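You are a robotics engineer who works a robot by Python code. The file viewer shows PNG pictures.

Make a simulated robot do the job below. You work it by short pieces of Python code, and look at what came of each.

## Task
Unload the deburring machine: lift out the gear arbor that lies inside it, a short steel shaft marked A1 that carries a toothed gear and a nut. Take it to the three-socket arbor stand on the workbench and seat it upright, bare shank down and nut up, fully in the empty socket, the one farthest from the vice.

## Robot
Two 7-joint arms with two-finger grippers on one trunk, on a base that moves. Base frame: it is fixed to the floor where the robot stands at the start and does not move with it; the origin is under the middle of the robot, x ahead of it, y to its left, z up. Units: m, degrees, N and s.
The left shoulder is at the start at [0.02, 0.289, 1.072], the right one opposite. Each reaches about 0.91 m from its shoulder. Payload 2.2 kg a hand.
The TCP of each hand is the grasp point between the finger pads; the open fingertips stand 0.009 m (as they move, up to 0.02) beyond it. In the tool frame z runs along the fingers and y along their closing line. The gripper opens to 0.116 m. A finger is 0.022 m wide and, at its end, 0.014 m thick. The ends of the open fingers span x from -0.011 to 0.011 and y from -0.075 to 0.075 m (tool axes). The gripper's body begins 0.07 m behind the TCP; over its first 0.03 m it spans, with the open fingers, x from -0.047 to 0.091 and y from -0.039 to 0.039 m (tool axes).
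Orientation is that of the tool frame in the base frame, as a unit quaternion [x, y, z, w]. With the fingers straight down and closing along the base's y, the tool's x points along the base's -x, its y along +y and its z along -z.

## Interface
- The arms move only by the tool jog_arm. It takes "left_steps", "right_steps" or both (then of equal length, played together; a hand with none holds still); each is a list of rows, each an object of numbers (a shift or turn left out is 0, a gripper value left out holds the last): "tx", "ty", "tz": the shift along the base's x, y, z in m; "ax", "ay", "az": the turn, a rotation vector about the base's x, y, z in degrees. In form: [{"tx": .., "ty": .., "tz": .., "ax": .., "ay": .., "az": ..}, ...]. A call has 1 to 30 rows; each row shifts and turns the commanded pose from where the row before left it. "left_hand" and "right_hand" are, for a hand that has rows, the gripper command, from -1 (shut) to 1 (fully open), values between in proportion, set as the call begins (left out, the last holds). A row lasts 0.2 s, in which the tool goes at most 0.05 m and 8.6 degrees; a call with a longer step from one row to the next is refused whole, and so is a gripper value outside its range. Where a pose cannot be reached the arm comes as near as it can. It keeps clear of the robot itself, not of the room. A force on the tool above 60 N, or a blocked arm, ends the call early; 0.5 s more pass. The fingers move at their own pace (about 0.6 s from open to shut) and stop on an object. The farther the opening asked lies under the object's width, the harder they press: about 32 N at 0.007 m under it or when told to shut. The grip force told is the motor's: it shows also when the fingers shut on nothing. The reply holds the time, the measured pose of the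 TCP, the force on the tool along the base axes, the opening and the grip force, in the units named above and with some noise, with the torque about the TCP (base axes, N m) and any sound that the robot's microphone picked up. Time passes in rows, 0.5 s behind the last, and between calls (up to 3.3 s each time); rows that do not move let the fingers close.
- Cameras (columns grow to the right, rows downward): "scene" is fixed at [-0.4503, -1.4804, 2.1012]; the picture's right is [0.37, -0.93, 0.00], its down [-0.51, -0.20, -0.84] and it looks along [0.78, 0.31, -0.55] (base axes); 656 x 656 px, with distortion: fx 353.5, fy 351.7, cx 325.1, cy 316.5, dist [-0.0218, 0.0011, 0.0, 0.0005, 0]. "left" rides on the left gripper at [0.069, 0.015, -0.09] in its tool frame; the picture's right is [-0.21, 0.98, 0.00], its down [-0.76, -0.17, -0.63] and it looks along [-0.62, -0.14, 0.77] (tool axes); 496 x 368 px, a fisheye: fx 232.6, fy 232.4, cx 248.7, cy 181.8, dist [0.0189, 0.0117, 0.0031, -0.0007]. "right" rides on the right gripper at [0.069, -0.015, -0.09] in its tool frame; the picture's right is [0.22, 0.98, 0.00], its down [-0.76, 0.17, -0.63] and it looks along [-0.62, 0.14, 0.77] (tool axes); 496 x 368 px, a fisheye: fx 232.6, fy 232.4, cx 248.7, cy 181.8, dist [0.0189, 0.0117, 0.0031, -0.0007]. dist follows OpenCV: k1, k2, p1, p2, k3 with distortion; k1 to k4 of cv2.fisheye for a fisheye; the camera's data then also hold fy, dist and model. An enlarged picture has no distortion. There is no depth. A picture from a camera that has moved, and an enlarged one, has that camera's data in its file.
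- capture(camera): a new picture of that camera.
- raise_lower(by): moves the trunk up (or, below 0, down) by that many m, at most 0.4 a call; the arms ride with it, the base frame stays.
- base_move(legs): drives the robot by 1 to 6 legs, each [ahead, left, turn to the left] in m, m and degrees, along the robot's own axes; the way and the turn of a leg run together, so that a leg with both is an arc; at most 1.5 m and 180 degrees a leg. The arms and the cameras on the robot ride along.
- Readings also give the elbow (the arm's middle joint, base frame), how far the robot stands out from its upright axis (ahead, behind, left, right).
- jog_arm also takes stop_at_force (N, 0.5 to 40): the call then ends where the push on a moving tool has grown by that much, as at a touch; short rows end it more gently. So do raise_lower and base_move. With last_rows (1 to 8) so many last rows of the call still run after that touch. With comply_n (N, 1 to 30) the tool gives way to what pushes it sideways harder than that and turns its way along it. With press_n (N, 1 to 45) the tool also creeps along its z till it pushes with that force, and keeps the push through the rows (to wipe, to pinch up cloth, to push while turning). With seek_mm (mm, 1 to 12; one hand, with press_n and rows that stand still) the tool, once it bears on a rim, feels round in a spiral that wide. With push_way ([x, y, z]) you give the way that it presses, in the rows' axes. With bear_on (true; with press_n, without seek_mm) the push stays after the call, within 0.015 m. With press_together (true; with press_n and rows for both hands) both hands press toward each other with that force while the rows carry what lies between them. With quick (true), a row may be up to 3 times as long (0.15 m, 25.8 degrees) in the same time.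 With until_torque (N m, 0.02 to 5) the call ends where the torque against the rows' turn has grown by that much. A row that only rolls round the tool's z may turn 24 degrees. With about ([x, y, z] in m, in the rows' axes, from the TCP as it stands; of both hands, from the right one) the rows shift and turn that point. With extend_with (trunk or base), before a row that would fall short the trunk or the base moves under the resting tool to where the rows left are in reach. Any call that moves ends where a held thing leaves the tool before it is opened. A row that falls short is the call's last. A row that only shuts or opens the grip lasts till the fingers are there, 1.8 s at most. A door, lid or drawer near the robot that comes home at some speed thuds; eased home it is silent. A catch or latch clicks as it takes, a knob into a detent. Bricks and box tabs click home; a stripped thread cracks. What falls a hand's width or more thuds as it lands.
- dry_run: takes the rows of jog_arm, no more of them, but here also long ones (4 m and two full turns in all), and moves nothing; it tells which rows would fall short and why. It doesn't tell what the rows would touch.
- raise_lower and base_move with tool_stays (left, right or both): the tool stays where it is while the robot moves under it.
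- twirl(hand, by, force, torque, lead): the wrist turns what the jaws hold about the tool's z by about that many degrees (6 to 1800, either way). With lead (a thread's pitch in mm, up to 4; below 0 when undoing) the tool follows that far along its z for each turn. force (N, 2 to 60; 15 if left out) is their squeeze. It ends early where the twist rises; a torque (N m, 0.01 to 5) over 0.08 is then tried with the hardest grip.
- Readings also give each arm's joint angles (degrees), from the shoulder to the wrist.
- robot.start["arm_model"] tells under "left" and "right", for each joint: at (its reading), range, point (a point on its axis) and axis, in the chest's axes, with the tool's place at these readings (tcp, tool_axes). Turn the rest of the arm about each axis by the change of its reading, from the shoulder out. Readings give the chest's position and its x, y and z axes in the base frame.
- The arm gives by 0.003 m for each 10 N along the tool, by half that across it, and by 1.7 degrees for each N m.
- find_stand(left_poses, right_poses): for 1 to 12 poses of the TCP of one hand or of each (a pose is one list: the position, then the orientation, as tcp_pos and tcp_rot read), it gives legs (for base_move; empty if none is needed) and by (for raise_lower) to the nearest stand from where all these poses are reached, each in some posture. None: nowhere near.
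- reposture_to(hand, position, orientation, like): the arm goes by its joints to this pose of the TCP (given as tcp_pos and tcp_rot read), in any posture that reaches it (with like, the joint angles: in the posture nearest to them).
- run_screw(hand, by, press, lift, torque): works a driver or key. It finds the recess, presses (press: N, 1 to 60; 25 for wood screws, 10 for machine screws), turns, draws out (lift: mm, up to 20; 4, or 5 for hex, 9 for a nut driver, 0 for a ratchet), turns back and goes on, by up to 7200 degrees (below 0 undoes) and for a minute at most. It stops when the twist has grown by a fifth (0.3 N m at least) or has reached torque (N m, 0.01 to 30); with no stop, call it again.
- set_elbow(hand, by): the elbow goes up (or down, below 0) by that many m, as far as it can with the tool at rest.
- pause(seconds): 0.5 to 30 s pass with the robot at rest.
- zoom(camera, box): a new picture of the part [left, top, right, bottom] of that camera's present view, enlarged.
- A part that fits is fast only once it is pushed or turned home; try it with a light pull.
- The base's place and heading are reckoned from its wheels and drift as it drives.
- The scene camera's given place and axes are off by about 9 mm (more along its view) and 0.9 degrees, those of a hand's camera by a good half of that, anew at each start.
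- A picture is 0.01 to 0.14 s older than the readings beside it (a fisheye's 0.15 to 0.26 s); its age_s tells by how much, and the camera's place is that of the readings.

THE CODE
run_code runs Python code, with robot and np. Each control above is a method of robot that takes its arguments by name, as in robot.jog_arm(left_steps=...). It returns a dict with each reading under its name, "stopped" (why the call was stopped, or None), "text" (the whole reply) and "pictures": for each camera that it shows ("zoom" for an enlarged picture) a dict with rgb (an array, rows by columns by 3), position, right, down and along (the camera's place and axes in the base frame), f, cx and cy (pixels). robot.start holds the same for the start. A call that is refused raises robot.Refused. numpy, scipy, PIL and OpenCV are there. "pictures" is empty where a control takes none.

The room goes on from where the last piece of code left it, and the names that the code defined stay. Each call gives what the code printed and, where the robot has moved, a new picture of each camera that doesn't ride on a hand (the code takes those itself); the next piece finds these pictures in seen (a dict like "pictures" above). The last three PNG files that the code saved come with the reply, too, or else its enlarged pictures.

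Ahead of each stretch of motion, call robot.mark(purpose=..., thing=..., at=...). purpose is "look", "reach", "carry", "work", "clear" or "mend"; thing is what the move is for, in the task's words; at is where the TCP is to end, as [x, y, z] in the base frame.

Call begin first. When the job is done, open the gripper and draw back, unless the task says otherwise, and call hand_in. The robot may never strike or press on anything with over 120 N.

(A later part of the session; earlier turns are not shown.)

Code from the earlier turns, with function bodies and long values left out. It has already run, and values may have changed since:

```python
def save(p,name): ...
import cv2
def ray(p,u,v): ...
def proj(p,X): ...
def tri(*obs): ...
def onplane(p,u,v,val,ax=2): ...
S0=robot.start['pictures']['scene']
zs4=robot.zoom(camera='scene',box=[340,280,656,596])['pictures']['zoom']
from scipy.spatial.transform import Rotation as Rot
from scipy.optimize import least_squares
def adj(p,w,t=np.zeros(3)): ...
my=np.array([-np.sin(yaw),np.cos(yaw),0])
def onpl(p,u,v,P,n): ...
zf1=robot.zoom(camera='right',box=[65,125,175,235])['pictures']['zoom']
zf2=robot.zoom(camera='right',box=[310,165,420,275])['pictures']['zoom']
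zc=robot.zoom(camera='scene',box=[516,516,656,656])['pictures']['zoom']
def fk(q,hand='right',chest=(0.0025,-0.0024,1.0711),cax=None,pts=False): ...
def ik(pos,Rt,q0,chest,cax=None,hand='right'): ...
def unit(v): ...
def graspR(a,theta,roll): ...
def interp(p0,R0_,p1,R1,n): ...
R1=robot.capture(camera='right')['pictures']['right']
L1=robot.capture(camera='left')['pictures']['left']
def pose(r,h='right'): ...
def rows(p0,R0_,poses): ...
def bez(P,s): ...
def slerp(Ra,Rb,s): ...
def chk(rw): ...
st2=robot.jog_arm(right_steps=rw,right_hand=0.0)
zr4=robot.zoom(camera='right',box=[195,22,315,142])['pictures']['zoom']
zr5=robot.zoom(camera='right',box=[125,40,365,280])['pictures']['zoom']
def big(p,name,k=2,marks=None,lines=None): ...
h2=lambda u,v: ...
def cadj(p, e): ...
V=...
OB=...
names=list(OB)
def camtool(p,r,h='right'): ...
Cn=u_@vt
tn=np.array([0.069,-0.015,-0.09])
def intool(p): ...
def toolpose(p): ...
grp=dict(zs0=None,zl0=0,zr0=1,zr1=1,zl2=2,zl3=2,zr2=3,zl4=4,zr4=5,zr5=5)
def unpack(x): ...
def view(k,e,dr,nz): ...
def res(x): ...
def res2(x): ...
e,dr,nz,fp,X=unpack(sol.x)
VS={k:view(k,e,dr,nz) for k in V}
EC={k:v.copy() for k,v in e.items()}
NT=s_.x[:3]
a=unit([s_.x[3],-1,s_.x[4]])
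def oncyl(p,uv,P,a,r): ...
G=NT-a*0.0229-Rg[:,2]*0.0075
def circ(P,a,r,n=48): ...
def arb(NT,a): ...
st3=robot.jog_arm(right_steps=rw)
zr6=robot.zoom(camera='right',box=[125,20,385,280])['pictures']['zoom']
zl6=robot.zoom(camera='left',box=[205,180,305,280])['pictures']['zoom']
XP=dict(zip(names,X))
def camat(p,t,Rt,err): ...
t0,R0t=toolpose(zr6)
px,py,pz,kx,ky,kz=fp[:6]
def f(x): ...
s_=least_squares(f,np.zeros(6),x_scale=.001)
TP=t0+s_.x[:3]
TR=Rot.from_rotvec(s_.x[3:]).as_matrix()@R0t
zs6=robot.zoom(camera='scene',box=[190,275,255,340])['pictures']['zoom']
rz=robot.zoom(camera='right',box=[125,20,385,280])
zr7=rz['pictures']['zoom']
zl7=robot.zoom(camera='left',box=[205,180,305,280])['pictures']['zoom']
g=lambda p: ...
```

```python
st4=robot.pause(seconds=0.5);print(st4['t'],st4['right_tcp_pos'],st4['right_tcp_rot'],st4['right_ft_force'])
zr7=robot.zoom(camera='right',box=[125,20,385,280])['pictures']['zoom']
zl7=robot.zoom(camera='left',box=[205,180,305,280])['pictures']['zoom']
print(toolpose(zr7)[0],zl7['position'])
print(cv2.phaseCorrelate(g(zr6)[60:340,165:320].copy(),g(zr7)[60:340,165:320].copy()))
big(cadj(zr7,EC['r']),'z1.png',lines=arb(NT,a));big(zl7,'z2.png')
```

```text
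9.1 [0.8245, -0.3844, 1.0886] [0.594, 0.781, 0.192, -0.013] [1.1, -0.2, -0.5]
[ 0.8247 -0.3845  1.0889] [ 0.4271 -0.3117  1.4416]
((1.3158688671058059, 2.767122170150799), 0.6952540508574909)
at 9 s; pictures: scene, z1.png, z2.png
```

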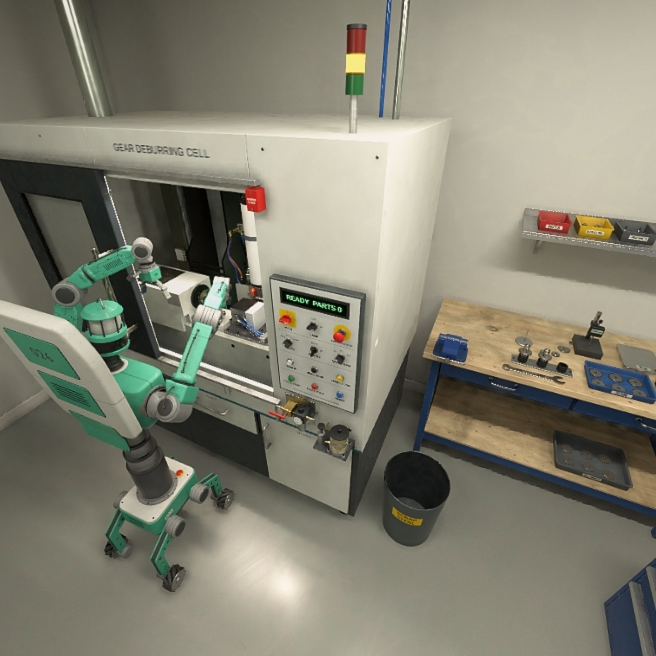

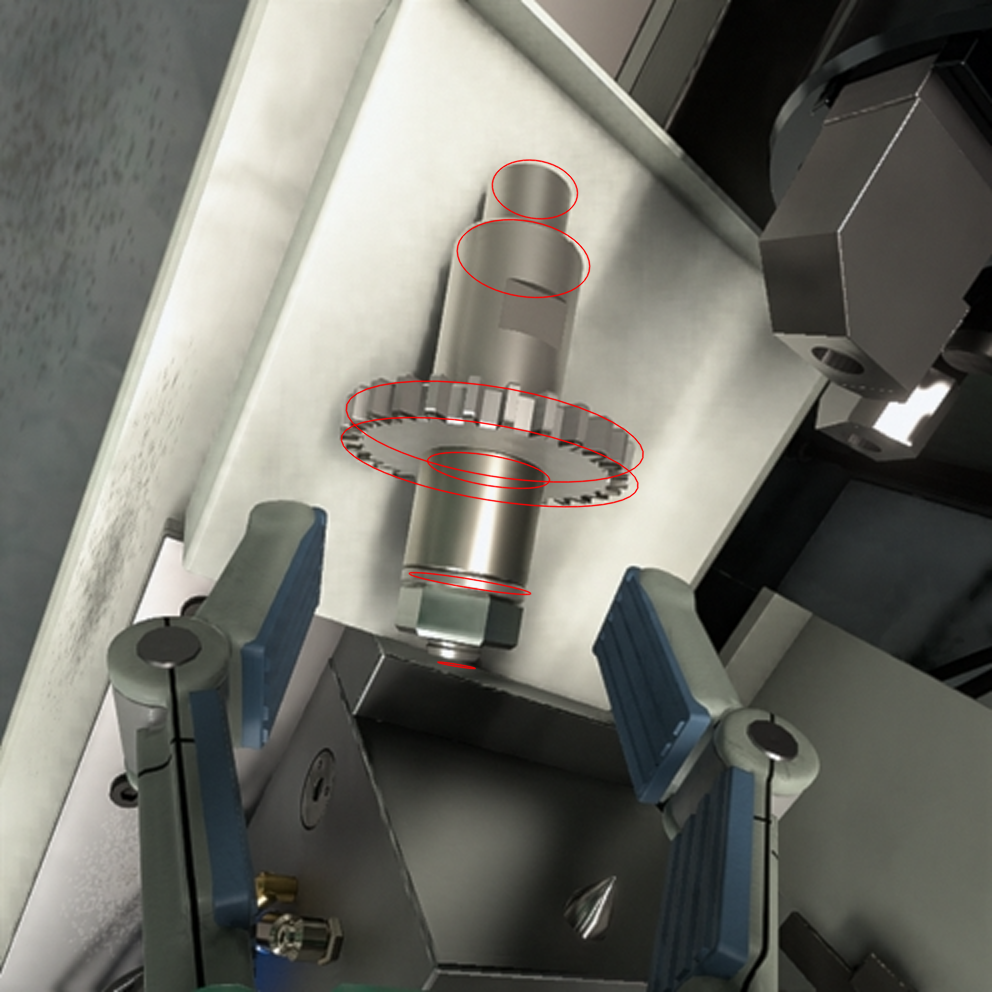

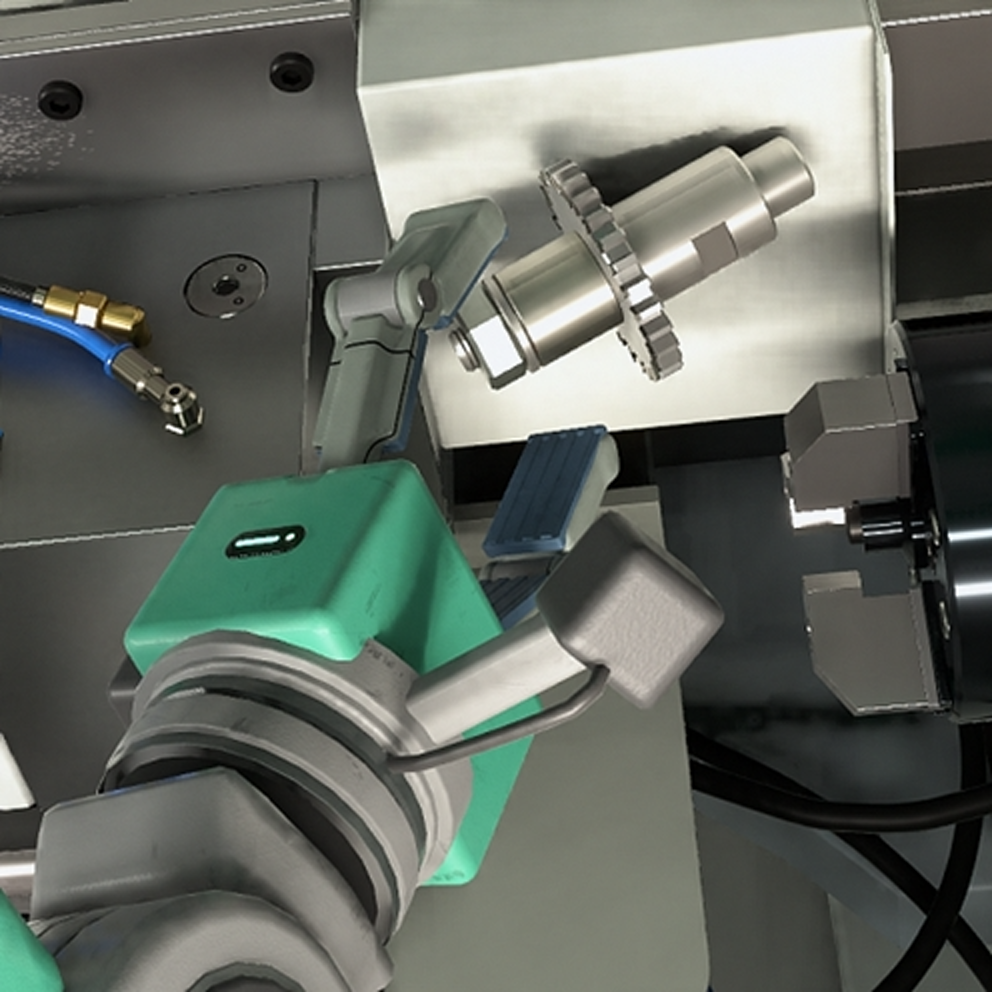

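```python
V['zr7']=(zr7,'r',1);V['zl7']=(zl7,'l',1);grp['zr7']=6;grp['zl7']=7
for n_,uv in dict(FR=(189,572),plug=(317,788),tt=(434,972),s1=(384,654),s2=(355,715),ctr=(617,876),nut=(452,661)).items():OB[n_]['zr7']=h2(*uv)
for n_,uv in dict(FR=(359,87),FL=(870,28),BR=(442,447),bolt=(292,73),plug=(226,287),nut=(460,351)).items():OB[n_]['zl7']=h2(*uv)
NZ=np.array([[.0007]*3+[.0015]*3]*8);NZ[2,:3]=NZ[3,:3]=.0015;NZ[5,:3]=.005;NZ[5,3:]=.003
def unpack(x):
    e=dict(s=x[0:6],l=x[6:12],r=x[12:18]);return e,x[18:21],x[21:69].reshape(8,6),x[69:78],x[78:].reshape(-1,3)
def res(x):
    e,dr,nz,fp,X=unpack(x);vs={k:view(k,e,dr,nz) for k in V};o=[]
    for n_,P in zip(names,X):
        for k,uv in OB[n_].items():o+=list((proj(vs[k],P)[0]-uv)/(2 if k=='zs0' else 1.))
    px,py,pz,kx,ky,kz,ky2,kz2,bz=fp
    t5=cadj(intool(zr5),e['r'])
    for P,uv,sg in (((px,-py,pz),(351,449),2),((px,py,pz),(702,517),2),((-px,-py,pz),(346,558),2),((-px,py,pz),(661,615),2),((kx,-ky,kz),(171,607),1),((kx,ky,kz),(871,716),1),((-px,-py,bz),(278,725),4),((-px,py,bz),(716,786),4)):
        o+=list((proj(t5,P)[0]-h2(*uv))/sg)
    o+=list((proj(cadj(intool(zf1),e['r']),(kx,-ky2,kz2))[0]-(202,303))/3)+list((proj(cadj(intool(zf2),e['r']),(kx,ky2,kz2))[0]-(298,285))/3)
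    tp,tR=toolpose(cadj(zr7,nz[6]))
    for P,uv in (((px,py,pz),(605,426)),((-px,py,pz),(529,434)),((kx,-ky,kz),(428,295))):
        o+=list((proj(vs['zl7'],tp+tR@np.array(P))[0]-h2(*uv))/1.)
    o+=[(px-0.0105)/0.001,(py-0.0285)/0.0007,(pz-0.018)/0.002]
    for c,sp,sr in(('s',.008,.7),('l',.003,.35),('r',.003,.35)):o+=list(e[c][:3]/sp)+list(np.degrees(e[c][3:])/sr)
    o+=list(dr/[.005,.005,.005])+list((nz/NZ).ravel())
    return np.array(o)
sol=least_squares(res,np.r_[np.zeros(69),fp[:9],X.ravel()],x_scale=0.001,loss='soft_l1')
e,dr,nz,fp,X=unpack(sol.x);XP=dict(zip(names,X))
print('rms',np.sqrt(np.mean(sol.fun**2)),np.abs(sol.fun).max())
cov=np.linalg.inv(sol.jac.T@sol.jac);sd=np.sqrt(np.diag(cov))
for i,c in enumerate('slr'):print(c,e[c][:3]*1000,np.degrees(e[c][3:]),'sd',sd[6*i:6*i+3]*1000,np.degrees(sd[6*i+3:6*i+6]))
print(dr,fp,nz[5]);print(XP)
VS={k:view(k,e,dr,nz) for k in V};EC={k:v.copy() for k,v in e.items()}
TP,TR=toolpose(cadj(zr7,nz[6]));print(TP)
SIL=[('zr4',h2(379,625),0),('zr4',h2(363,765),0),('zr4',h2(575,650),0),('zr4',h2(553,800),0),
('zr4',h2(426,280),1),('zr4',h2(403,450),1),('zr4',h2(632,310),1),('zr4',h2(604,490),1),
('zr4',h2(479,180),2),('zr4',h2(473,222),2),('zr4',h2(612,195),2),('zr4',h2(605,245),2),
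('zl4',h2(500,272),0),('zl4',h2(565,232),0),('zl4',h2(548,364),0),('zl4',h2(617,324),0),
('zl4',h2(620,203),1),('zl4',h2(715,147),1),('zl4',h2(670,301),1),('zl4',h2(768,243),1),
('zl4',h2(746,155),2),('zl4',h2(775,138),2),('zl4',h2(780,214),2),('zl4',h2(808,198),2)]
sil=[(ray(VS[k],*uv),i) for k,uv,i in SIL]
def f(x):
    P=x[:3];d=unit([x[3],-1,x[4]])
    return np.r_[[(abs(np.dot(ro-P,unit(np.cross(rd,d))))-x[5+i])*1000 for (ro,rd),i in sil],(P-XP['nut'])*1000]
s_=least_squares(f,np.r_[NT,.1,.41,.013,.014,.009],x_scale=.001);print(s_.x,s_.fun.round(2))
NT=s_.x[:3];a=unit([s_.x[3],-1,s_.x[4]]);rad=s_.x[5:]
sg=oncyl(VS['zr4'],h2(484,586),NT,a,rad[0]);print('gear face',sg,'end',oncyl(VS['zr4'],h2(551,135),NT,a,rad[2]-.0005))
Rg=graspR(a,52,18);G=NT+a*(sg+0.0186)-Rg[:,2]*0.0075
print(G,G-TP,TR.T@(G-TP),np.degrees(Rot.from_matrix(Rg@TR.T).as_rotvec()))
for nm,pt in dict(b1=(-.047,.039,-.07),b2=(-.047,0,-.07),b3=(-.047,-.039,-.07)).items():print(nm,G+Rg@np.array(pt))
```

```text
rms 0.549408407564901 2.2612545220140987
s [ 3.0061  0.9845 -6.5351] [-0.368   0.0817  0.1234] sd [7.7846 7.473  9.0928] [0.2478 0.2455 0.2638]
l [-1.6311  0.1538  2.3118] [ 0.0328 -0.0294  0.0591] sd [1.9737 1.9831 2.5977] [0.1892 0.1848 0.1713]
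r [-0.7489 -2.596  -4.8668] [-0.0278 -0.1376  0.3099] sd [0.409  1.2136 2.2992] [0.1533 0.1614 0.1318]
[-0.0003  0.0013  0.0017] [ 0.011   0.0295  0.0182  0.0118  0.0431 -0.0255  0.0599 -0.0366 -0.0216] [-0.0014 -0.0024  0.0008 -0.0009  0.0003  0.0006]
{'FR': array([ 0.781 , -0.4108,  1.0203]), 'FL': array([ 0.7894, -0.2785,  1.02  ]), 'BR': array([ 0.925 , -0.4196,  1.0223]), 'bolt': array([ 0.7915, -0.4326,  0.9972]), 'plug': array([ 0.831 , -0.46  ,  1.0343]), 'tt': array([ 0.8325, -0.4368,  1.1142]), 'nut': array([ 0.8334, -0.3957,  1.0688]), 'ctr': array([ 0.8785, -0.4252,  1.0991]), 'scr': array([ 0.8405, -0.2476,  1.1077]), 's1': array([ 0.8349, -0.4153,  1.0305]), 's2': array([ 0.8337, -0.4357,  1.0305])}
[ 0.8244 -0.3842  1.0892]
[ 0.8336 -0.3955  1.0691  0.113   0.4057  0.0134  0.0141  0.009 ] [ 0.42 -0.11 -0.15 -0.09  0.03 -0.13 -0.01 -0.15  0.03  0.02  0.15  0.21
 -0.54  0.43  0.2  -0.17 -0.51  0.36  0.6  -0.19 -0.2   0.03 -0.07 -0.17
  0.14  0.14  0.31]
gear face -0.041501717445992445 end -0.10126968881736093
[ 0.8296 -0.3768  1.0675] [ 0.0053  0.0074 -0.0217] [-0.0001  0.0003  0.0236] [ 0.0452 -0.0738  0.1903]
b1 [ 0.8652 -0.4337  1.1318]
b2 [ 0.8289 -0.4423  1.1206]
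b3 [ 0.7925 -0.451   1.1094]
at 9 s; pictures: none, as the robot has not moved
```

```python
def brief(s):print({k:s[k] for k in ('t','stopped','right_tcp_pos','right_tcp_rot','right_ft_force','right_torque','right_grip_width','right_gripper_force','right_joint angles','right_elbow')})
robot.mark(purpose='reach',thing='gear arbor A1',at=[float(x) for x in G])
st5=robot.jog_arm(right_steps=rows(TP,TR,interp(TP,TR,G,TR,4)),stop_at_force=8);brief(st5)
if st5['stopped'] is None:
    st6=robot.jog_arm(right_steps=[{}, {}, {}],right_hand=-1);brief(st6);print(st6['text'])
zr8=robot.zoom(camera='right',box=[125,20,385,280])['pictures']['zoom']
zl8=robot.zoom(camera='left',box=[205,180,305,280])['pictures']['zoom']
big(cadj(zr8,EC['r']),'z1.png',lines=arb(NT,a));big(zl8,'z2.png')
```

```text
{'t': 10.4, 'stopped': None, 'right_tcp_pos': [0.8309, -0.3774, 1.0671], 'right_tcp_rot': [0.594, 0.781, 0.192, -0.013], 'right_ft_force': [-0.4, -0.2, 0.6], 'right_torque': [-0.04, -0.02, -0.02], 'right_grip_width': 0.0567, 'right_gripper_force': 0.1, 'right_joint angles': [130.6, -1.1, 33.6, 55.7, -12.9, -61.3, 99.0], 'right_elbow': [0.4814, -0.5892, 1.2857]}
{'t': 11.5, 'stopped': None, 'right_tcp_pos': [0.8308, -0.3774, 1.0667], 'right_tcp_rot': [0.593, 0.781, 0.195, -0.011], 'right_ft_force': [-0.5, -0.5, -0.2], 'right_torque': [-0.05, 0.04, 0.03], 'right_grip_width': 0.0251, 'right_gripper_force': 31.8, 'right_joint angles': [130.8, -0.9, 33.6, 56.2, -12.9, -60.6, 99.0], 'right_elbow': [0.481, -0.5916, 1.2896]}
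t: 11.5
left_tcp_pos: [0.496, -0.3283, 1.3508]
left_tcp_rot: [-0.001, 1.0, 0.001, 0.0]
left_ft_force: [0.3, -0.3, 0.2]
left_mean force: [0.07, 0.1, 0.39]
left_torque: [-0.03, 0.01, -0.02]
left_grip_width: 0.1144
left_gripper_force: 0.1
left_joint angles: [165.6, -4.8, 54.7, 57.5, -9.7, -110.0, 51.0]
left_elbow: [0.2966, -0.0929, 1.4152]
right_tcp_pos: [0.8308, -0.3774, 1.0667]
right_tcp_rot: [0.593, 0.781, 0.195, -0.011]
right_ft_force: [-0.5, -0.5, -0.2]
right_mean force: [-0.57, -0.24, -0.04]
right_torque: [-0.05, 0.04, 0.03]
right_grip_width: 0.0251
right_gripper_force: 31.8
right_joint angles: [130.8, -0.9, 33.6, 56.2, -12.9, -60.6, 99.0]
right_elbow: [0.481, -0.5916, 1.2896]
right joints allow a turn about the tool's z of: [90.0, -290.0]
trunk travel left (down, up): [-0.215, 0.275]
robot x, y, heading: [0.1714, -0.3292, 0.1]
stands out: [0.7, 0.308, 0.352, 0.356]
chest position: [0.1721, -0.3277, 1.0705]
chest axes: [[1.0, 0.0022, -0.0038], [-0.0022, 1.0, 0.0006], [0.0038, -0.0006, 1.0]]
at 12 s; pictures: scene, z1.png, z2.png
```

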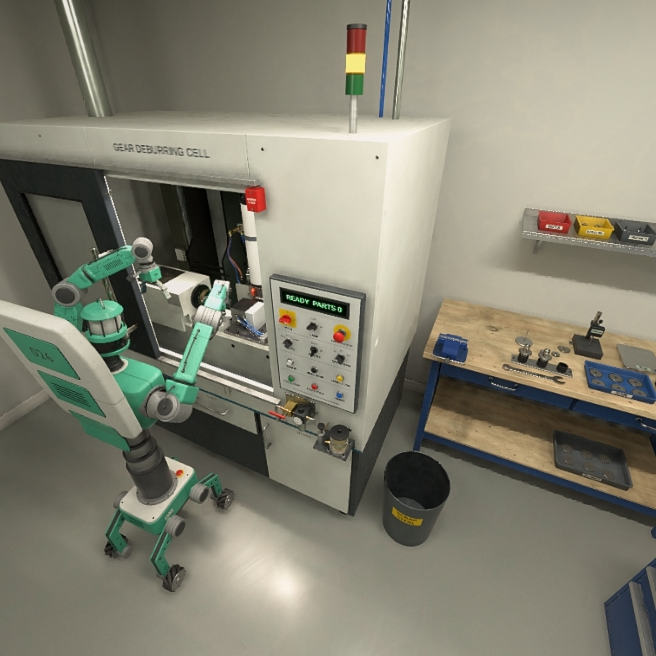

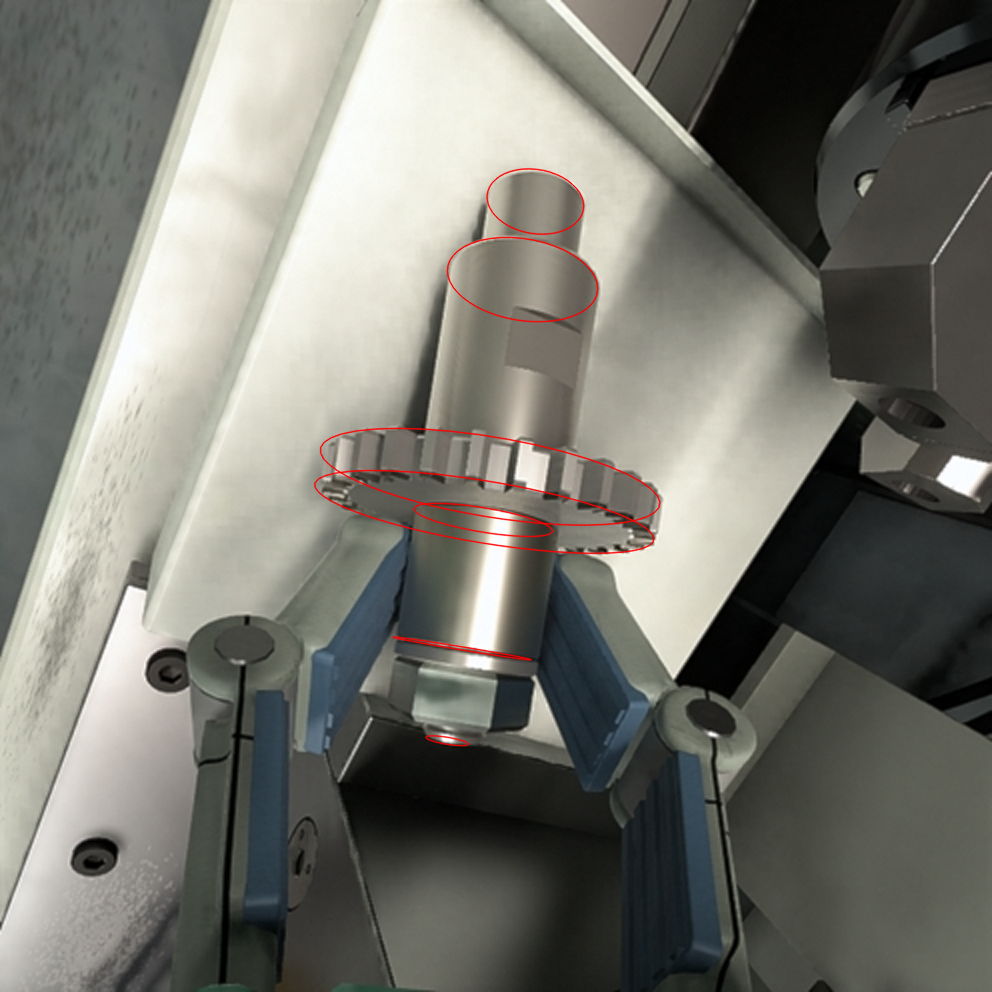

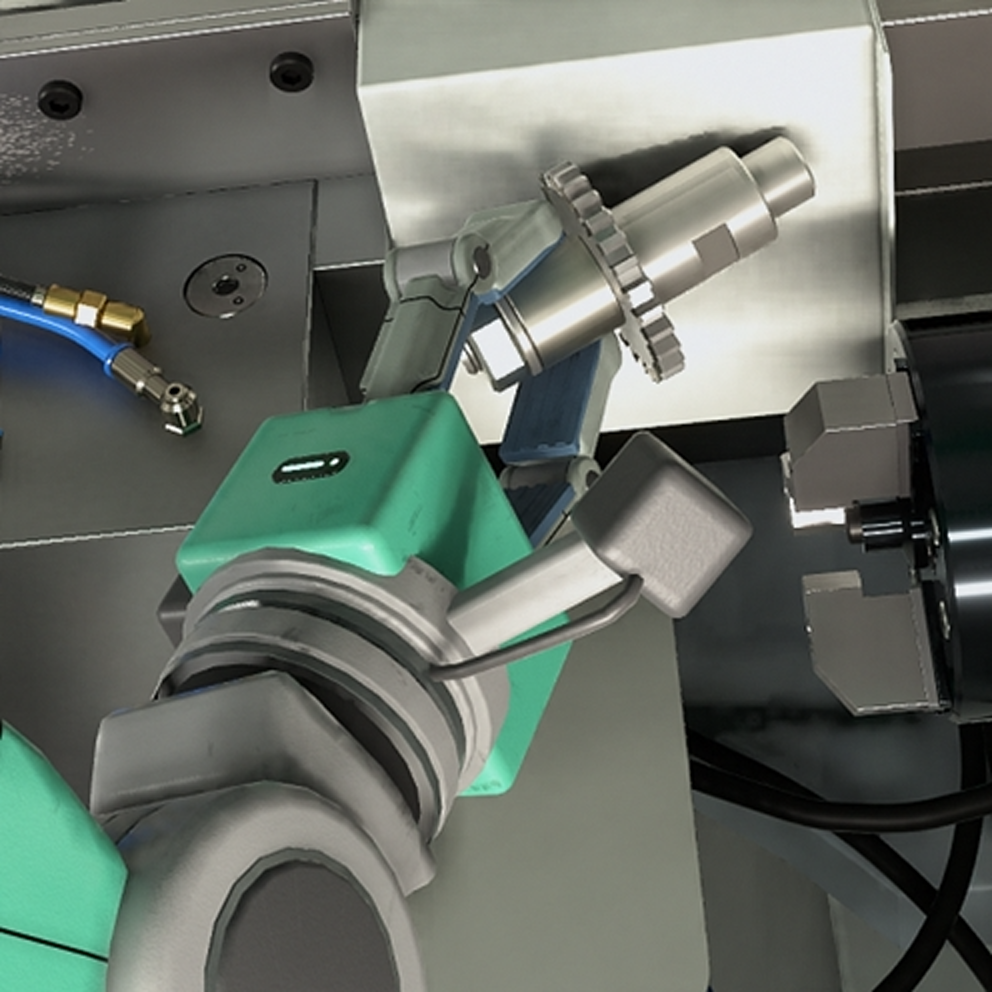

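```python
TG,RG=pose(st6)
aT=RG.T@a;nT=RG.T@(NT-TG);print('arbor in tool',aT,nT)
def upR(psi,aT):
    zt=np.array([0,0,1.]);ft=unit(zt-aT*(zt@aT));lt=np.cross(aT,ft)
    fw=np.array([np.cos(np.radians(psi)),np.sin(np.radians(psi)),0]);up=np.array([0,0,1.])
    return np.c_[fw,np.cross(up,fw),up]@np.c_[ft,lt,aT].T
cS=cadj(S0,EC['s']);c4=cadj(zs4,EC['s']);cc=cadj(zc,EC['s'])
print('floor seen',[onplane(cS,u,v,0)[:2] for u,v in ((0,655),(160,655),(328,655),(500,655),(0,440))])
print('cab',onplane(cc,404,404,0),onplane(cc,445,655,0),'leg R',onplane(cc,618,108,0),'leg L',onplane(c4,155,350,0))
cb=onplane(cc,404,404,0);print('cab top seen',onpl(cc,655,185,cb,my),'handle',onpl(cc,517,313,cb+0.025*my,my))
for h in (.35,.4,.45):print(h,'bin rim',[onplane(c4,u,v,h)[:2] for u,v in ((91,385),(224,420),(150,347),(165,466))])
print('bin base',[onplane(c4,u,v,0)[:2] for u,v in ((87,490),(186,505),(135,542))])
for h in (.85,.87):print('socket',onplane(c4,452,173,h+.03),onplane(c4,168,148,h))
print('oiler',tri((cS,313,449),(cadj(L1,EC['l']),42,104)), 'valve',tri((cS,269.5,412),(cadj(R1,EC['r']),152,10),(cadj(L1,EC['l']),72,98)))
chest=np.array(st6['chest position']);cax=st6['chest axes']
for psi,C in ((15,(0.42,-0.22,1.16)),(25,(0.40,-0.20,1.14)),(0,(0.42,-0.25,1.14))):
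    q=np.array(st6['right_joint angles']);Rc=upR(psi,aT);Pc=np.array([chest[0]+C[0],chest[1]+C[1],C[2]])
    print('---',psi,C)
    n=16
    path=[(bez([TG,TG+[-0.01,-0.005,0.10],TG+[-0.08,-0.07,0.13],Pc],s),slerp(RG,Rc,np.clip((s-0.25)/0.75,0,1))) for s in np.arange(1,n+1)/n]
    Pf=np.array([chest[0]+0.75,chest[1]-0.07,1.02])
    path+=interp(Pc,Rc,Pf,Rc,6)+interp(Pf,Rc,Pf-[0,0,.08],Rc,2)
    for i,(p,Rm) in enumerate(path):
        q,e_=ik(p,Rm,q,chest,cax)
        if i%4==3:print(p,q.round(0),round(e_,2),fk(q,chest=chest,pts=True)[2][3]-[chest[0],chest[1],0])
```

```text
arbor in tool [-0.7878  0.0028 -0.6159] [-0.017  -0.0007 -0.0074]
floor seen [array([-0.591 ,  0.0254]), array([-0.3137, -0.6389]), array([-0.0356, -1.3314]), array([ 0.2383, -2.0434]), array([0.1559, 1.2565])]
cab [ 0.6205 -2.5207  0.    ] [ 0.4018 -2.5066  0.    ] leg R [ 1.0693 -2.8492  0.    ] leg L [ 1.1555 -1.5204  0.    ]
cab top seen [ 0.6281 -2.5213  0.5175] handle [ 0.5898 -2.4931  0.3028]
0.35 bin rim [array([ 0.7158, -1.3716]), array([ 0.7443, -1.7143]), array([ 0.8923, -1.4998]), array([ 0.5698, -1.5905])]
0.4 bin rim [array([ 0.6824, -1.3748]), array([ 0.7101, -1.7078]), array([ 0.8539, -1.4994]), array([ 0.5405, -1.5875])]
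0.45 bin rim [array([ 0.649, -1.378]), array([ 0.6759, -1.7013]), array([ 0.8155, -1.499 ]), array([ 0.5113, -1.5845])]
bin base [array([ 0.6244, -1.4147]), array([ 0.6861, -1.6828]), array([ 0.5396, -1.5672])]
socket [ 1.2892 -2.1345  0.88  ] [ 1.1632 -1.435   0.85  ]
socket [ 1.2607 -2.1239  0.9   ] [ 1.1374 -1.4358  0.87  ]
oiler (array([ 0.4207, -1.0879,  0.7792]), [0.006480428239542981, 0.006480428239542956]) valve (array([ 0.4593, -0.8543,  0.8682]), [0.0024990256283807613, 0.0013236074554356472, 0.0013976931831488132])
--- 15 (0.42, -0.22, 1.16)
[ 0.8116 -0.392   1.1286] [136.   1.  34.  56. -12. -66.  99.] 0.0 [ 0.2884 -0.2749  1.3168]
[ 0.7672 -0.4268  1.1646] [150.   6.  35.  77. -26. -56.  81.] 0.0 [ 0.2198 -0.306   1.3756]
[ 0.6949 -0.4795  1.175 ] [167.  15.  32. 105. -44. -39.  67.] 0.0 [ 0.1223 -0.3633  1.4135]
[ 0.5921 -0.5477  1.16  ] [170.  49.  46. 135. -89. -51.  68.] 0.0 [ 0.0822 -0.5477  1.319 ]
[ 0.8121 -0.4477  1.0667] [ 136.   22.   47.  101. -105.  -36.   76.] 0.0 [ 0.2712 -0.403   1.3076]
[ 0.9221 -0.3977  0.94  ] [ 114.    9.   47.   73. -110.  -29.   75.] 0.01 [ 0.3583 -0.3207  1.1988]
--- 25 (0.4, -0.2, 1.14)
[ 0.8113 -0.3917  1.1283] [136.   1.  34.  56. -12. -66.  99.] 0.0 [ 0.2882 -0.2749  1.317 ]
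[ 0.7647 -0.4243  1.1621] [150.   8.  36.  79. -27. -53.  78.] 0.0 [ 0.2193 -0.3166  1.3751]
[ 0.6865 -0.471   1.1665] [166.  19.  33. 108. -45. -35.  63.] 0.0 [ 0.1253 -0.385   1.4069]
[ 0.5721 -0.5277  1.14  ] [170.  52.  45. 139. -88. -44.  62.] 0.0 [ 0.0806 -0.5587  1.3072]
[ 0.8054 -0.441   1.06  ] [ 136.   25.   47.  101. -101.  -28.   65.] 0.0 [ 0.2698 -0.4195  1.3002]
[ 0.9221 -0.3977  0.94  ] [ 112.   13.   49.   72. -101.  -22.   56.] 0.01 [ 0.3586 -0.3419  1.1901]
--- 0 (0.42, -0.25, 1.14)
[ 0.8116 -0.3925  1.1283] [136.   1.  34.  56. -12. -66.  99.] 0.0 [ 0.2884 -0.2753  1.3169]
[ 0.7672 -0.4306  1.1621] [150.   4.  33.  75. -26. -58.  85.] 0.0 [ 0.2198 -0.2927  1.3762]
[ 0.6949 -0.4921  1.1665] [168.   9.  28. 105. -43. -41.  76.] 0.0 [ 0.116  -0.33    1.4212]
[ 0.5921 -0.5777  1.14  ] [170.  47.  44. 138. -95. -60.  85.] 0.0 [ 0.085  -0.5352  1.3308]
[ 0.8121 -0.4577  1.06  ] [ 136.   18.   47.  100. -107.  -48.   92.] 0.0 [ 0.2768 -0.3735  1.3142]
[ 0.9221 -0.3977  0.94  ] [ 114.    3.   46.   70. -110.  -41.   89.] 0.0 [ 0.3586 -0.2824  1.2025]
at 12 s; pictures: none, as the robot has not moved
```

```python
Rc=upR(12,aT);Pc=np.array([chest[0]+0.47,chest[1]-0.20,1.09])
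n=18
ss=np.arange(1,n+1)/n;ss=0.5*ss+0.5*(3*ss**2-2*ss**3)
path=[(bez([TG,TG+[-0.022,-0.012,0.08],TG+[-0.10,-0.07,0.10],Pc],s),slerp(RG,Rc,np.clip((s-0.2)/0.8,0,1))) for s in ss]
rw=rows(TG,RG,path);print(chk(rw))
while chk(rw)[1]>8.3:
    n+=1;ss=np.arange(1,n+1)/n;ss=0.5*ss+0.5*(3*ss**2-2*ss**3)
    path=[(bez([TG,TG+[-0.022,-0.012,0.08],TG+[-0.10,-0.07,0.10],Pc],s),slerp(RG,Rc,np.clip((s-0.2)/0.8,0,1))) for s in ss];rw=rows(TG,RG,path)
q=np.array(st6['right_joint angles'])
for i,(p,Rm) in enumerate(path):
    q,e_=ik(p,Rm,q,chest,cax)
    if i%2==1:print(p,'shank end',p+Rm@(nT-aT*0.101),q.round(0),fk(q,chest=chest,pts=True)[2][3])
d=robot.dry_run(right_steps=rw)['text'];print(d)
el=fk(q,chest=chest,pts=True)[2][3]
if d.startswith('every row') and (el[0]<0.37 or el[1]>-0.75):
    robot.mark(purpose='carry',thing='gear arbor A1',at=[float(x) for x in Pc])
    st7=robot.jog_arm(right_steps=rw+[{},{}]);brief(st7);print(st7['stands out'],st7.get('right_mean force'))
    zr9=robot.zoom(camera='right',box=[125,20,385,280])['pictures']['zoom']
    L3=robot.capture(camera='left')['pictures']['left']
    big(cadj(intool(zr9),EC['r']),'z1.png',lines=arb(nT,aT));big(L3,'z2.png')
```

```text
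(np.float64(0.020413833452233337), np.float64(8.593030670709917))
[ 0.8255 -0.3805  1.0822] shank end [ 0.8178 -0.3055  1.0468] [132.  -0.  34.  56. -13. -62.  99.] [ 0.4769 -0.5945  1.2968]
[ 0.8158 -0.3868  1.1008] shank end [ 0.8081 -0.3119  1.0654] [134.   1.  34.  58. -13. -63.  99.] [ 0.467  -0.6012  1.3094]
[ 0.8007 -0.3973  1.1185] shank end [ 0.7882 -0.3269  1.076 ] [139.   2.  34.  64. -16. -61.  94.] [ 0.4462 -0.6085  1.332 ]
[ 0.7801 -0.4126  1.1317] shank end [ 0.7622 -0.3518  1.0777] [146.   4.  34.  74. -23. -55.  86.] [ 0.4149 -0.6198  1.3596]
[ 0.7548 -0.4322  1.1379] shank end [ 0.7351 -0.3838  1.0731] [153.   6.  33.  86. -31. -48.  80.] [ 0.3776 -0.6358  1.3845]
[ 0.7266 -0.4549  1.136 ] shank end [ 0.7091 -0.4202  1.0624] [160.   9.  31.  99. -40. -38.  74.] [ 0.3372 -0.6518  1.4041]
[ 0.6979 -0.4788  1.1267] shank end [ 0.6859 -0.4572  1.0472] [167.   9.  26. 112. -50. -27.  71.] [ 0.296  -0.6589  1.4187]
[ 0.6715 -0.5015  1.1123] shank end [ 0.6666 -0.4908  1.0299] [170.  15.  26. 123. -77. -24.  84.] [ 0.2778 -0.6965  1.4169]
[ 0.6501 -0.5205  1.0967] shank end [ 0.652  -0.5176  1.0136] [ 170.   24.   27.  131. -103.  -27.   95.] [ 0.275  -0.7454  1.4021]
every row is in reach
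{'t': 16.1, 'stopped': None, 'right_tcp_pos': [0.6431, -0.5276, 1.0917], 'right_tcp_rot': [-0.091, 0.894, 0.046, 0.436], 'right_ft_force': [-0.2, 0.0, -4.4], 'right_torque': [-0.03, 0.05, -0.01], 'right_grip_width': 0.0251, 'right_gripper_force': 32.1, 'right_joint angles': [168.4, 28.7, 30.0, 134.0, -108.4, -32.2, 94.6], 'right_elbow': [0.2815, -0.774, 1.3857]}
[0.504, 0.308, 0.35, 0.531] [0.09, -0.03, -5.04]
at 16 s; pictures: scene, z1.png, z2.png
```

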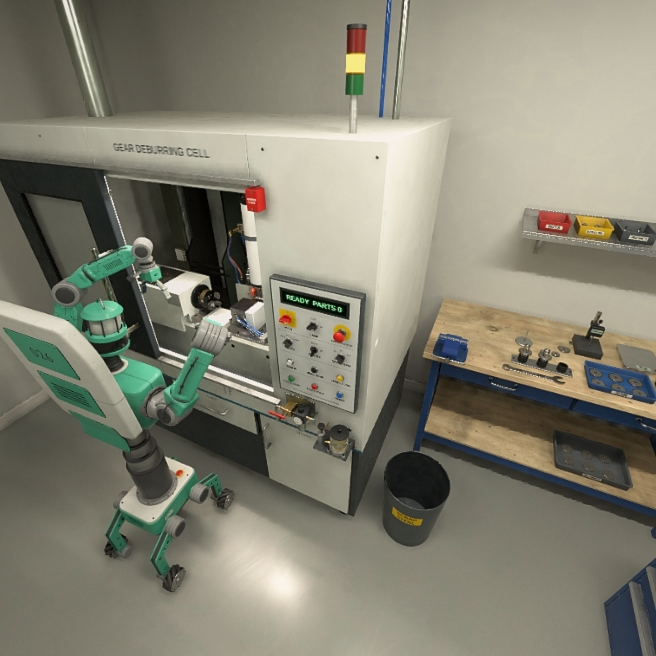

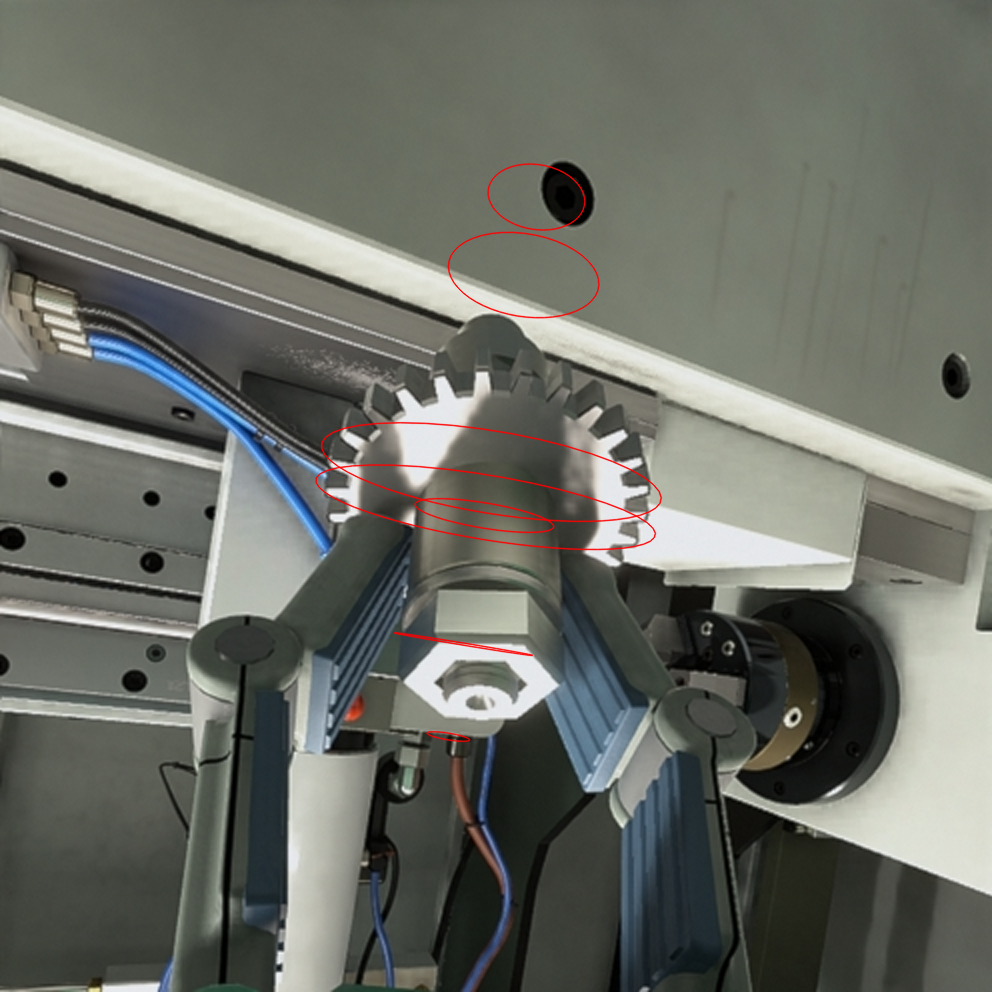

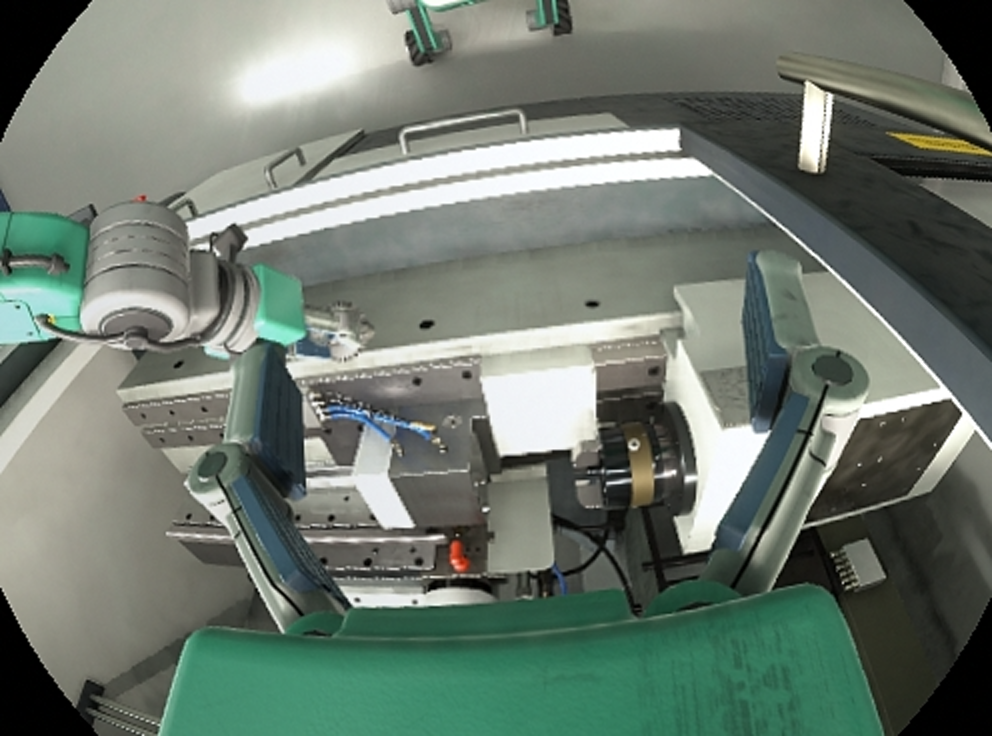

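```python
zl9=robot.zoom(camera='left',box=[135,130,205,200])['pictures']['zoom']
zr10=robot.zoom(camera='right',box=[190,90,320,220])['pictures']['zoom']
big(zl9,'z1.png');big(zr10,'z2.png')
```

```text
at 16 s; pictures: z1.png, z2.png
```

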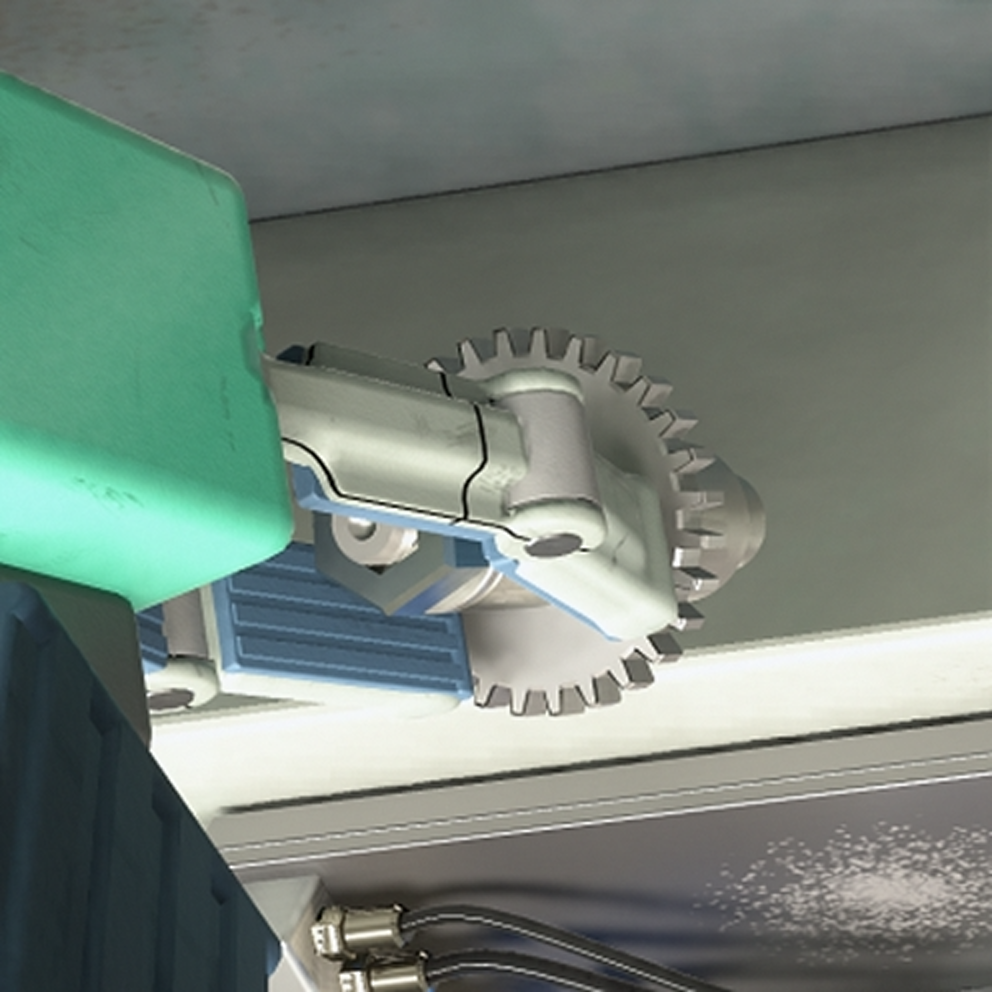

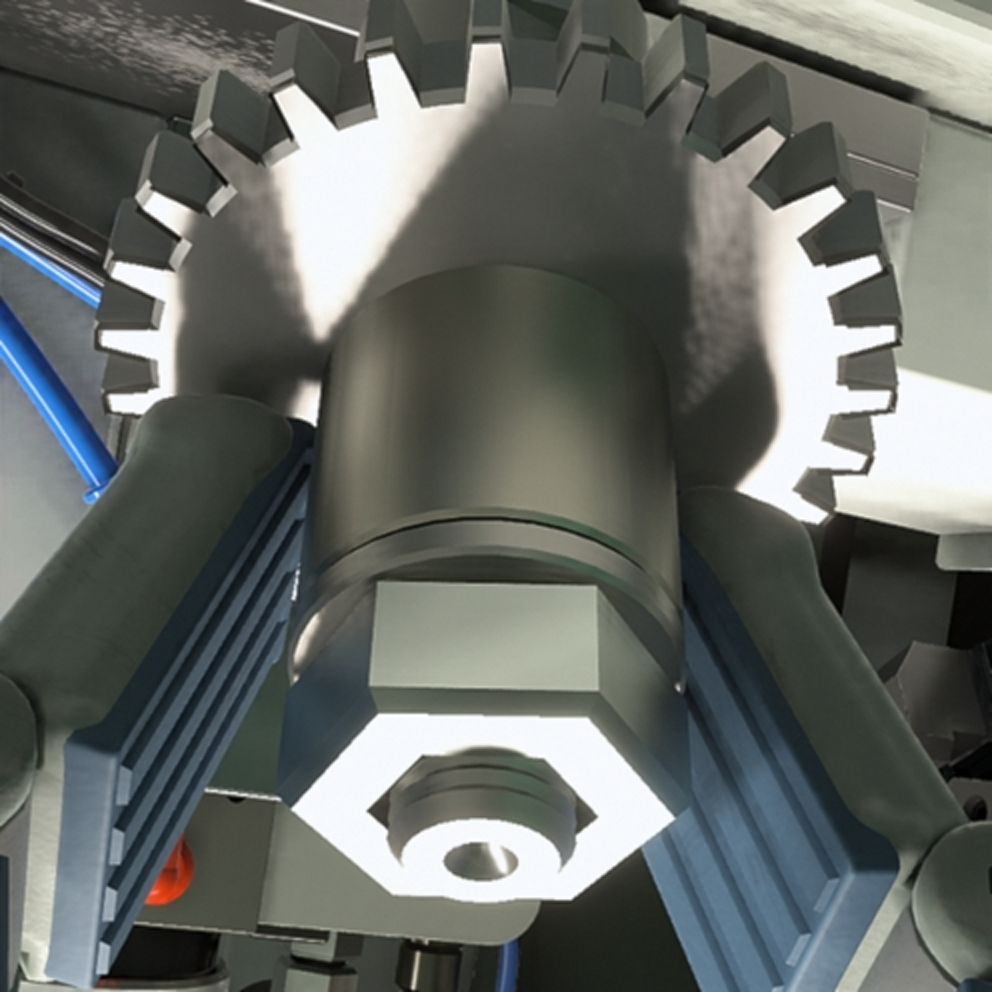

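```python
def raycirc(c,uv,P,a):
    # radius at which the pixel's ray meets the plane through P
    o,d=ray(c,*uv);Q=o+d*((P-o)@a)/(d@a);return np.linalg.norm(Q-P)
def dcurve(c,uv,pts):
    q=proj(c,pts);A_=q[:-1];B_=q[1:];t=np.clip(((uv-A_)*(B_-A_)).sum(1)/((B_-A_)**2).sum(1),0,1)
    return np.min(np.linalg.norm(A_+(B_-A_)*t[:,None]-uv,axis=1))
T7,R7=toolpose(zr10)
cr=cadj(intool(zr10),EC['r']);cr9=cadj(intool(zr9),EC['r']);cl=cadj(zl9,EC['l'])
tr=[(106,402),(102,339),(113,270),(146,200),(283,88),(379,57),(486,44),(838,194),(878,264),(894,335),(889,402),(865,462),(825,518)]
tl=[(466,345),(501,331),(538,331),(574,342),(607,361),(636,391),(659,427),(673,469),(679,513),(676,557),(551,712),(517,713),(483,704),(587,702)]
def f(x):
    P=x[:3];d=unit([x[3],x[4],-1]);rg=x[5];t=T7+x[6:9];o=[]
    o+=list((proj(cr,P)[0]-h2(481,860))/3)
    o+=[(raycirc(cr,h2(*uv),P-d*.0415,d)-rg)/.0002 for uv in tr]
    o+=[dcurve(cr9,np.array(h2(491,314)),circ(P-d*.1005,d,.009,100))]
    Pw=t+R7@P;dw=R7@d
    o+=list((proj(cl,Pw)[0]-h2(360,523))/1.5)
    o+=[(raycirc(cl,h2(*uv),Pw-dw*.0415,dw)-rg)/.0003 for uv in tl]
    o+=[dcurve(cl,np.array(h2(766,517)),circ(Pw-dw*.1005,dw,.009,100))]
    return np.r_[o,(rg-.0306)/.0003,x[6:9]/.002]
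s_=least_squares(f,np.r_[0,0,-.02,0,0,.0306,0,0,0],x_scale=.001);print(s_.x,s_.fun.round(1))
nT2=s_.x[:3];aT2=unit([s_.x[3],s_.x[4],-1]);print(nT2,aT2,np.degrees(np.arccos(-aT2[2])),'gear face',nT2-aT2*.0415)
big(cr9,'z1.png',lines=arb(nT2,aT2))
```

```text
[ 0.004  -0.0003 -0.0193 -0.2523 -0.0041  0.03   -0.002  -0.0001 -0.0012] [-2.1  0.3  1.7 -0.2 -0.4 -0.  -0.2 -0.8 -0.5  0.5  0.5  0.3  0.3 -0.6
 -1.2  0.7 -5.1 -0.4 -1.8  1.3  1.9  1.6  1.4  0.2 -0.6 -2.1 -3.1 -3.8
  1.6  0.8 -1.   2.4  3.5 -1.9 -1.  -0.1 -0.6]
[ 0.004  -0.0003 -0.0193] [-0.2447 -0.0039 -0.9696] 14.16343881601536 gear face [ 0.0141 -0.0001  0.0209]
at 16 s; pictures: z1.png
```

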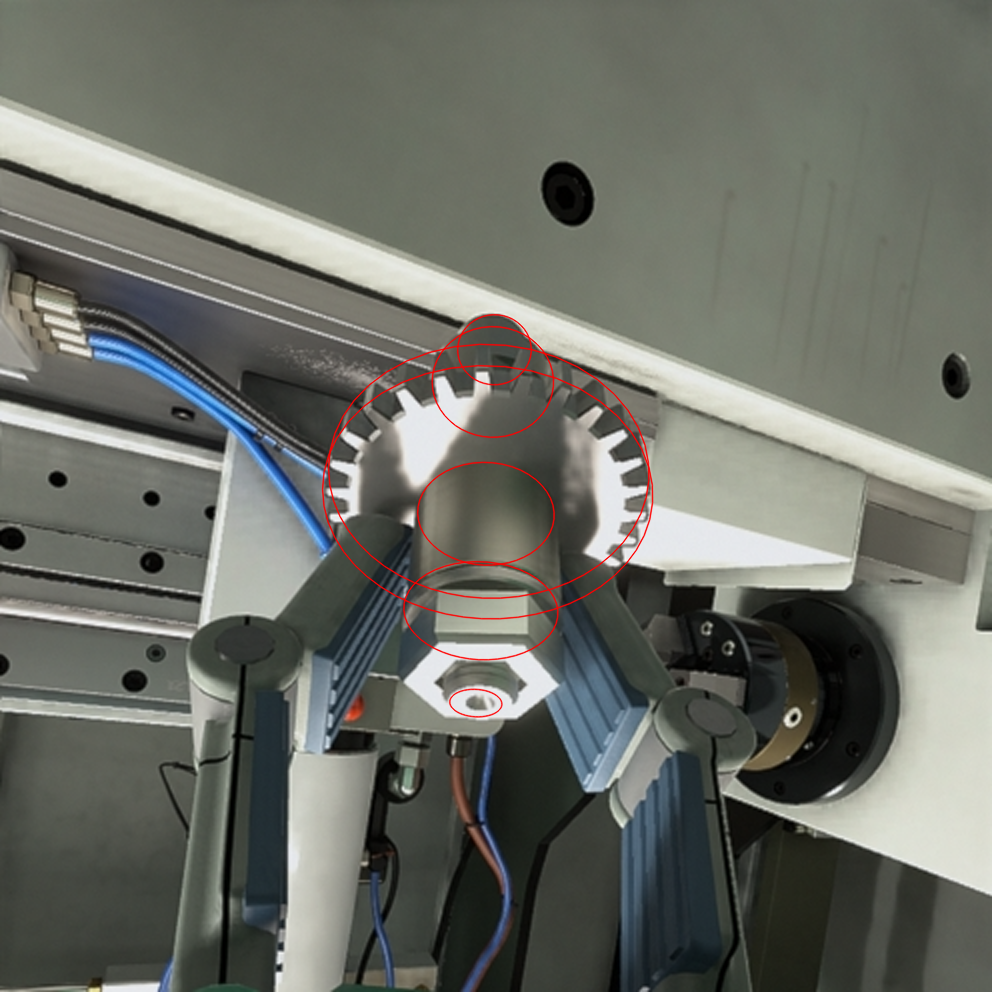

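```python
st8=robot.pause(seconds=1.0);brief(st8)
zr11=robot.zoom(camera='right',box=[190,90,320,220])['pictures']['zoom']
def track(p,q,pts,w=10,sr=25):
    A_=cv2.resize(g(p),None,fx=4,fy=4,interpolation=cv2.INTER_CUBIC);B_=cv2.resize(g(q),None,fx=4,fy=4,interpolation=cv2.INTER_CUBIC)
    m=4*(w+sr);A_=cv2.copyMakeBorder(A_,m,m,m,m,cv2.BORDER_REPLICATE);B_=cv2.copyMakeBorder(B_,m,m,m,m,cv2.BORDER_REPLICATE);out=[]
    for u,v in pts:
        u=int(u*2)+m;v=int(v*2)+m
        c=cv2.matchTemplate(B_[v-m:v+m,u-m:u+m],A_[v-4*w:v+4*w,u-4*w:u+4*w],cv2.TM_CCOEFF_NORMED);_,mx_,_,l=cv2.minMaxLoc(c)
        out.append(((l[0]-4*sr)/2,(l[1]-4*sr)/2,round(mx_,2)))
    return out
TRK=[(481,860),(380,714),(584,716),(486,50),(115,340),(885,337),(110,755),(855,868)]
print(track(zr10,zr11,TRK))
big(zr11,'z1.png')
```

```text
{'t': 17.1, 'stopped': None, 'right_tcp_pos': [0.6432, -0.5277, 1.0917], 'right_tcp_rot': [-0.091, 0.894, 0.047, 0.436], 'right_ft_force': [-0.1, 0.4, -4.7], 'right_torque': [-0.04, 0.05, 0.01], 'right_grip_width': 0.0251, 'right_gripper_force': 32.1, 'right_joint angles': [168.4, 28.7, 30.0, 134.0, -108.3, -32.1, 94.6], 'right_elbow': [0.2825, -0.7759, 1.3863]}
[(0.0, 0.0, 1.0), (0.0, 0.0, 1.0), (0.0, 0.0, 1.0), (0.0, 0.0, 1.0), (0.0, 0.0, 1.0), (0.0, 0.0, 1.0), (0.0, 0.0, 1.0), (0.0, 0.0, 1.0)]
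at 17 s; pictures: scene, z1.png
```

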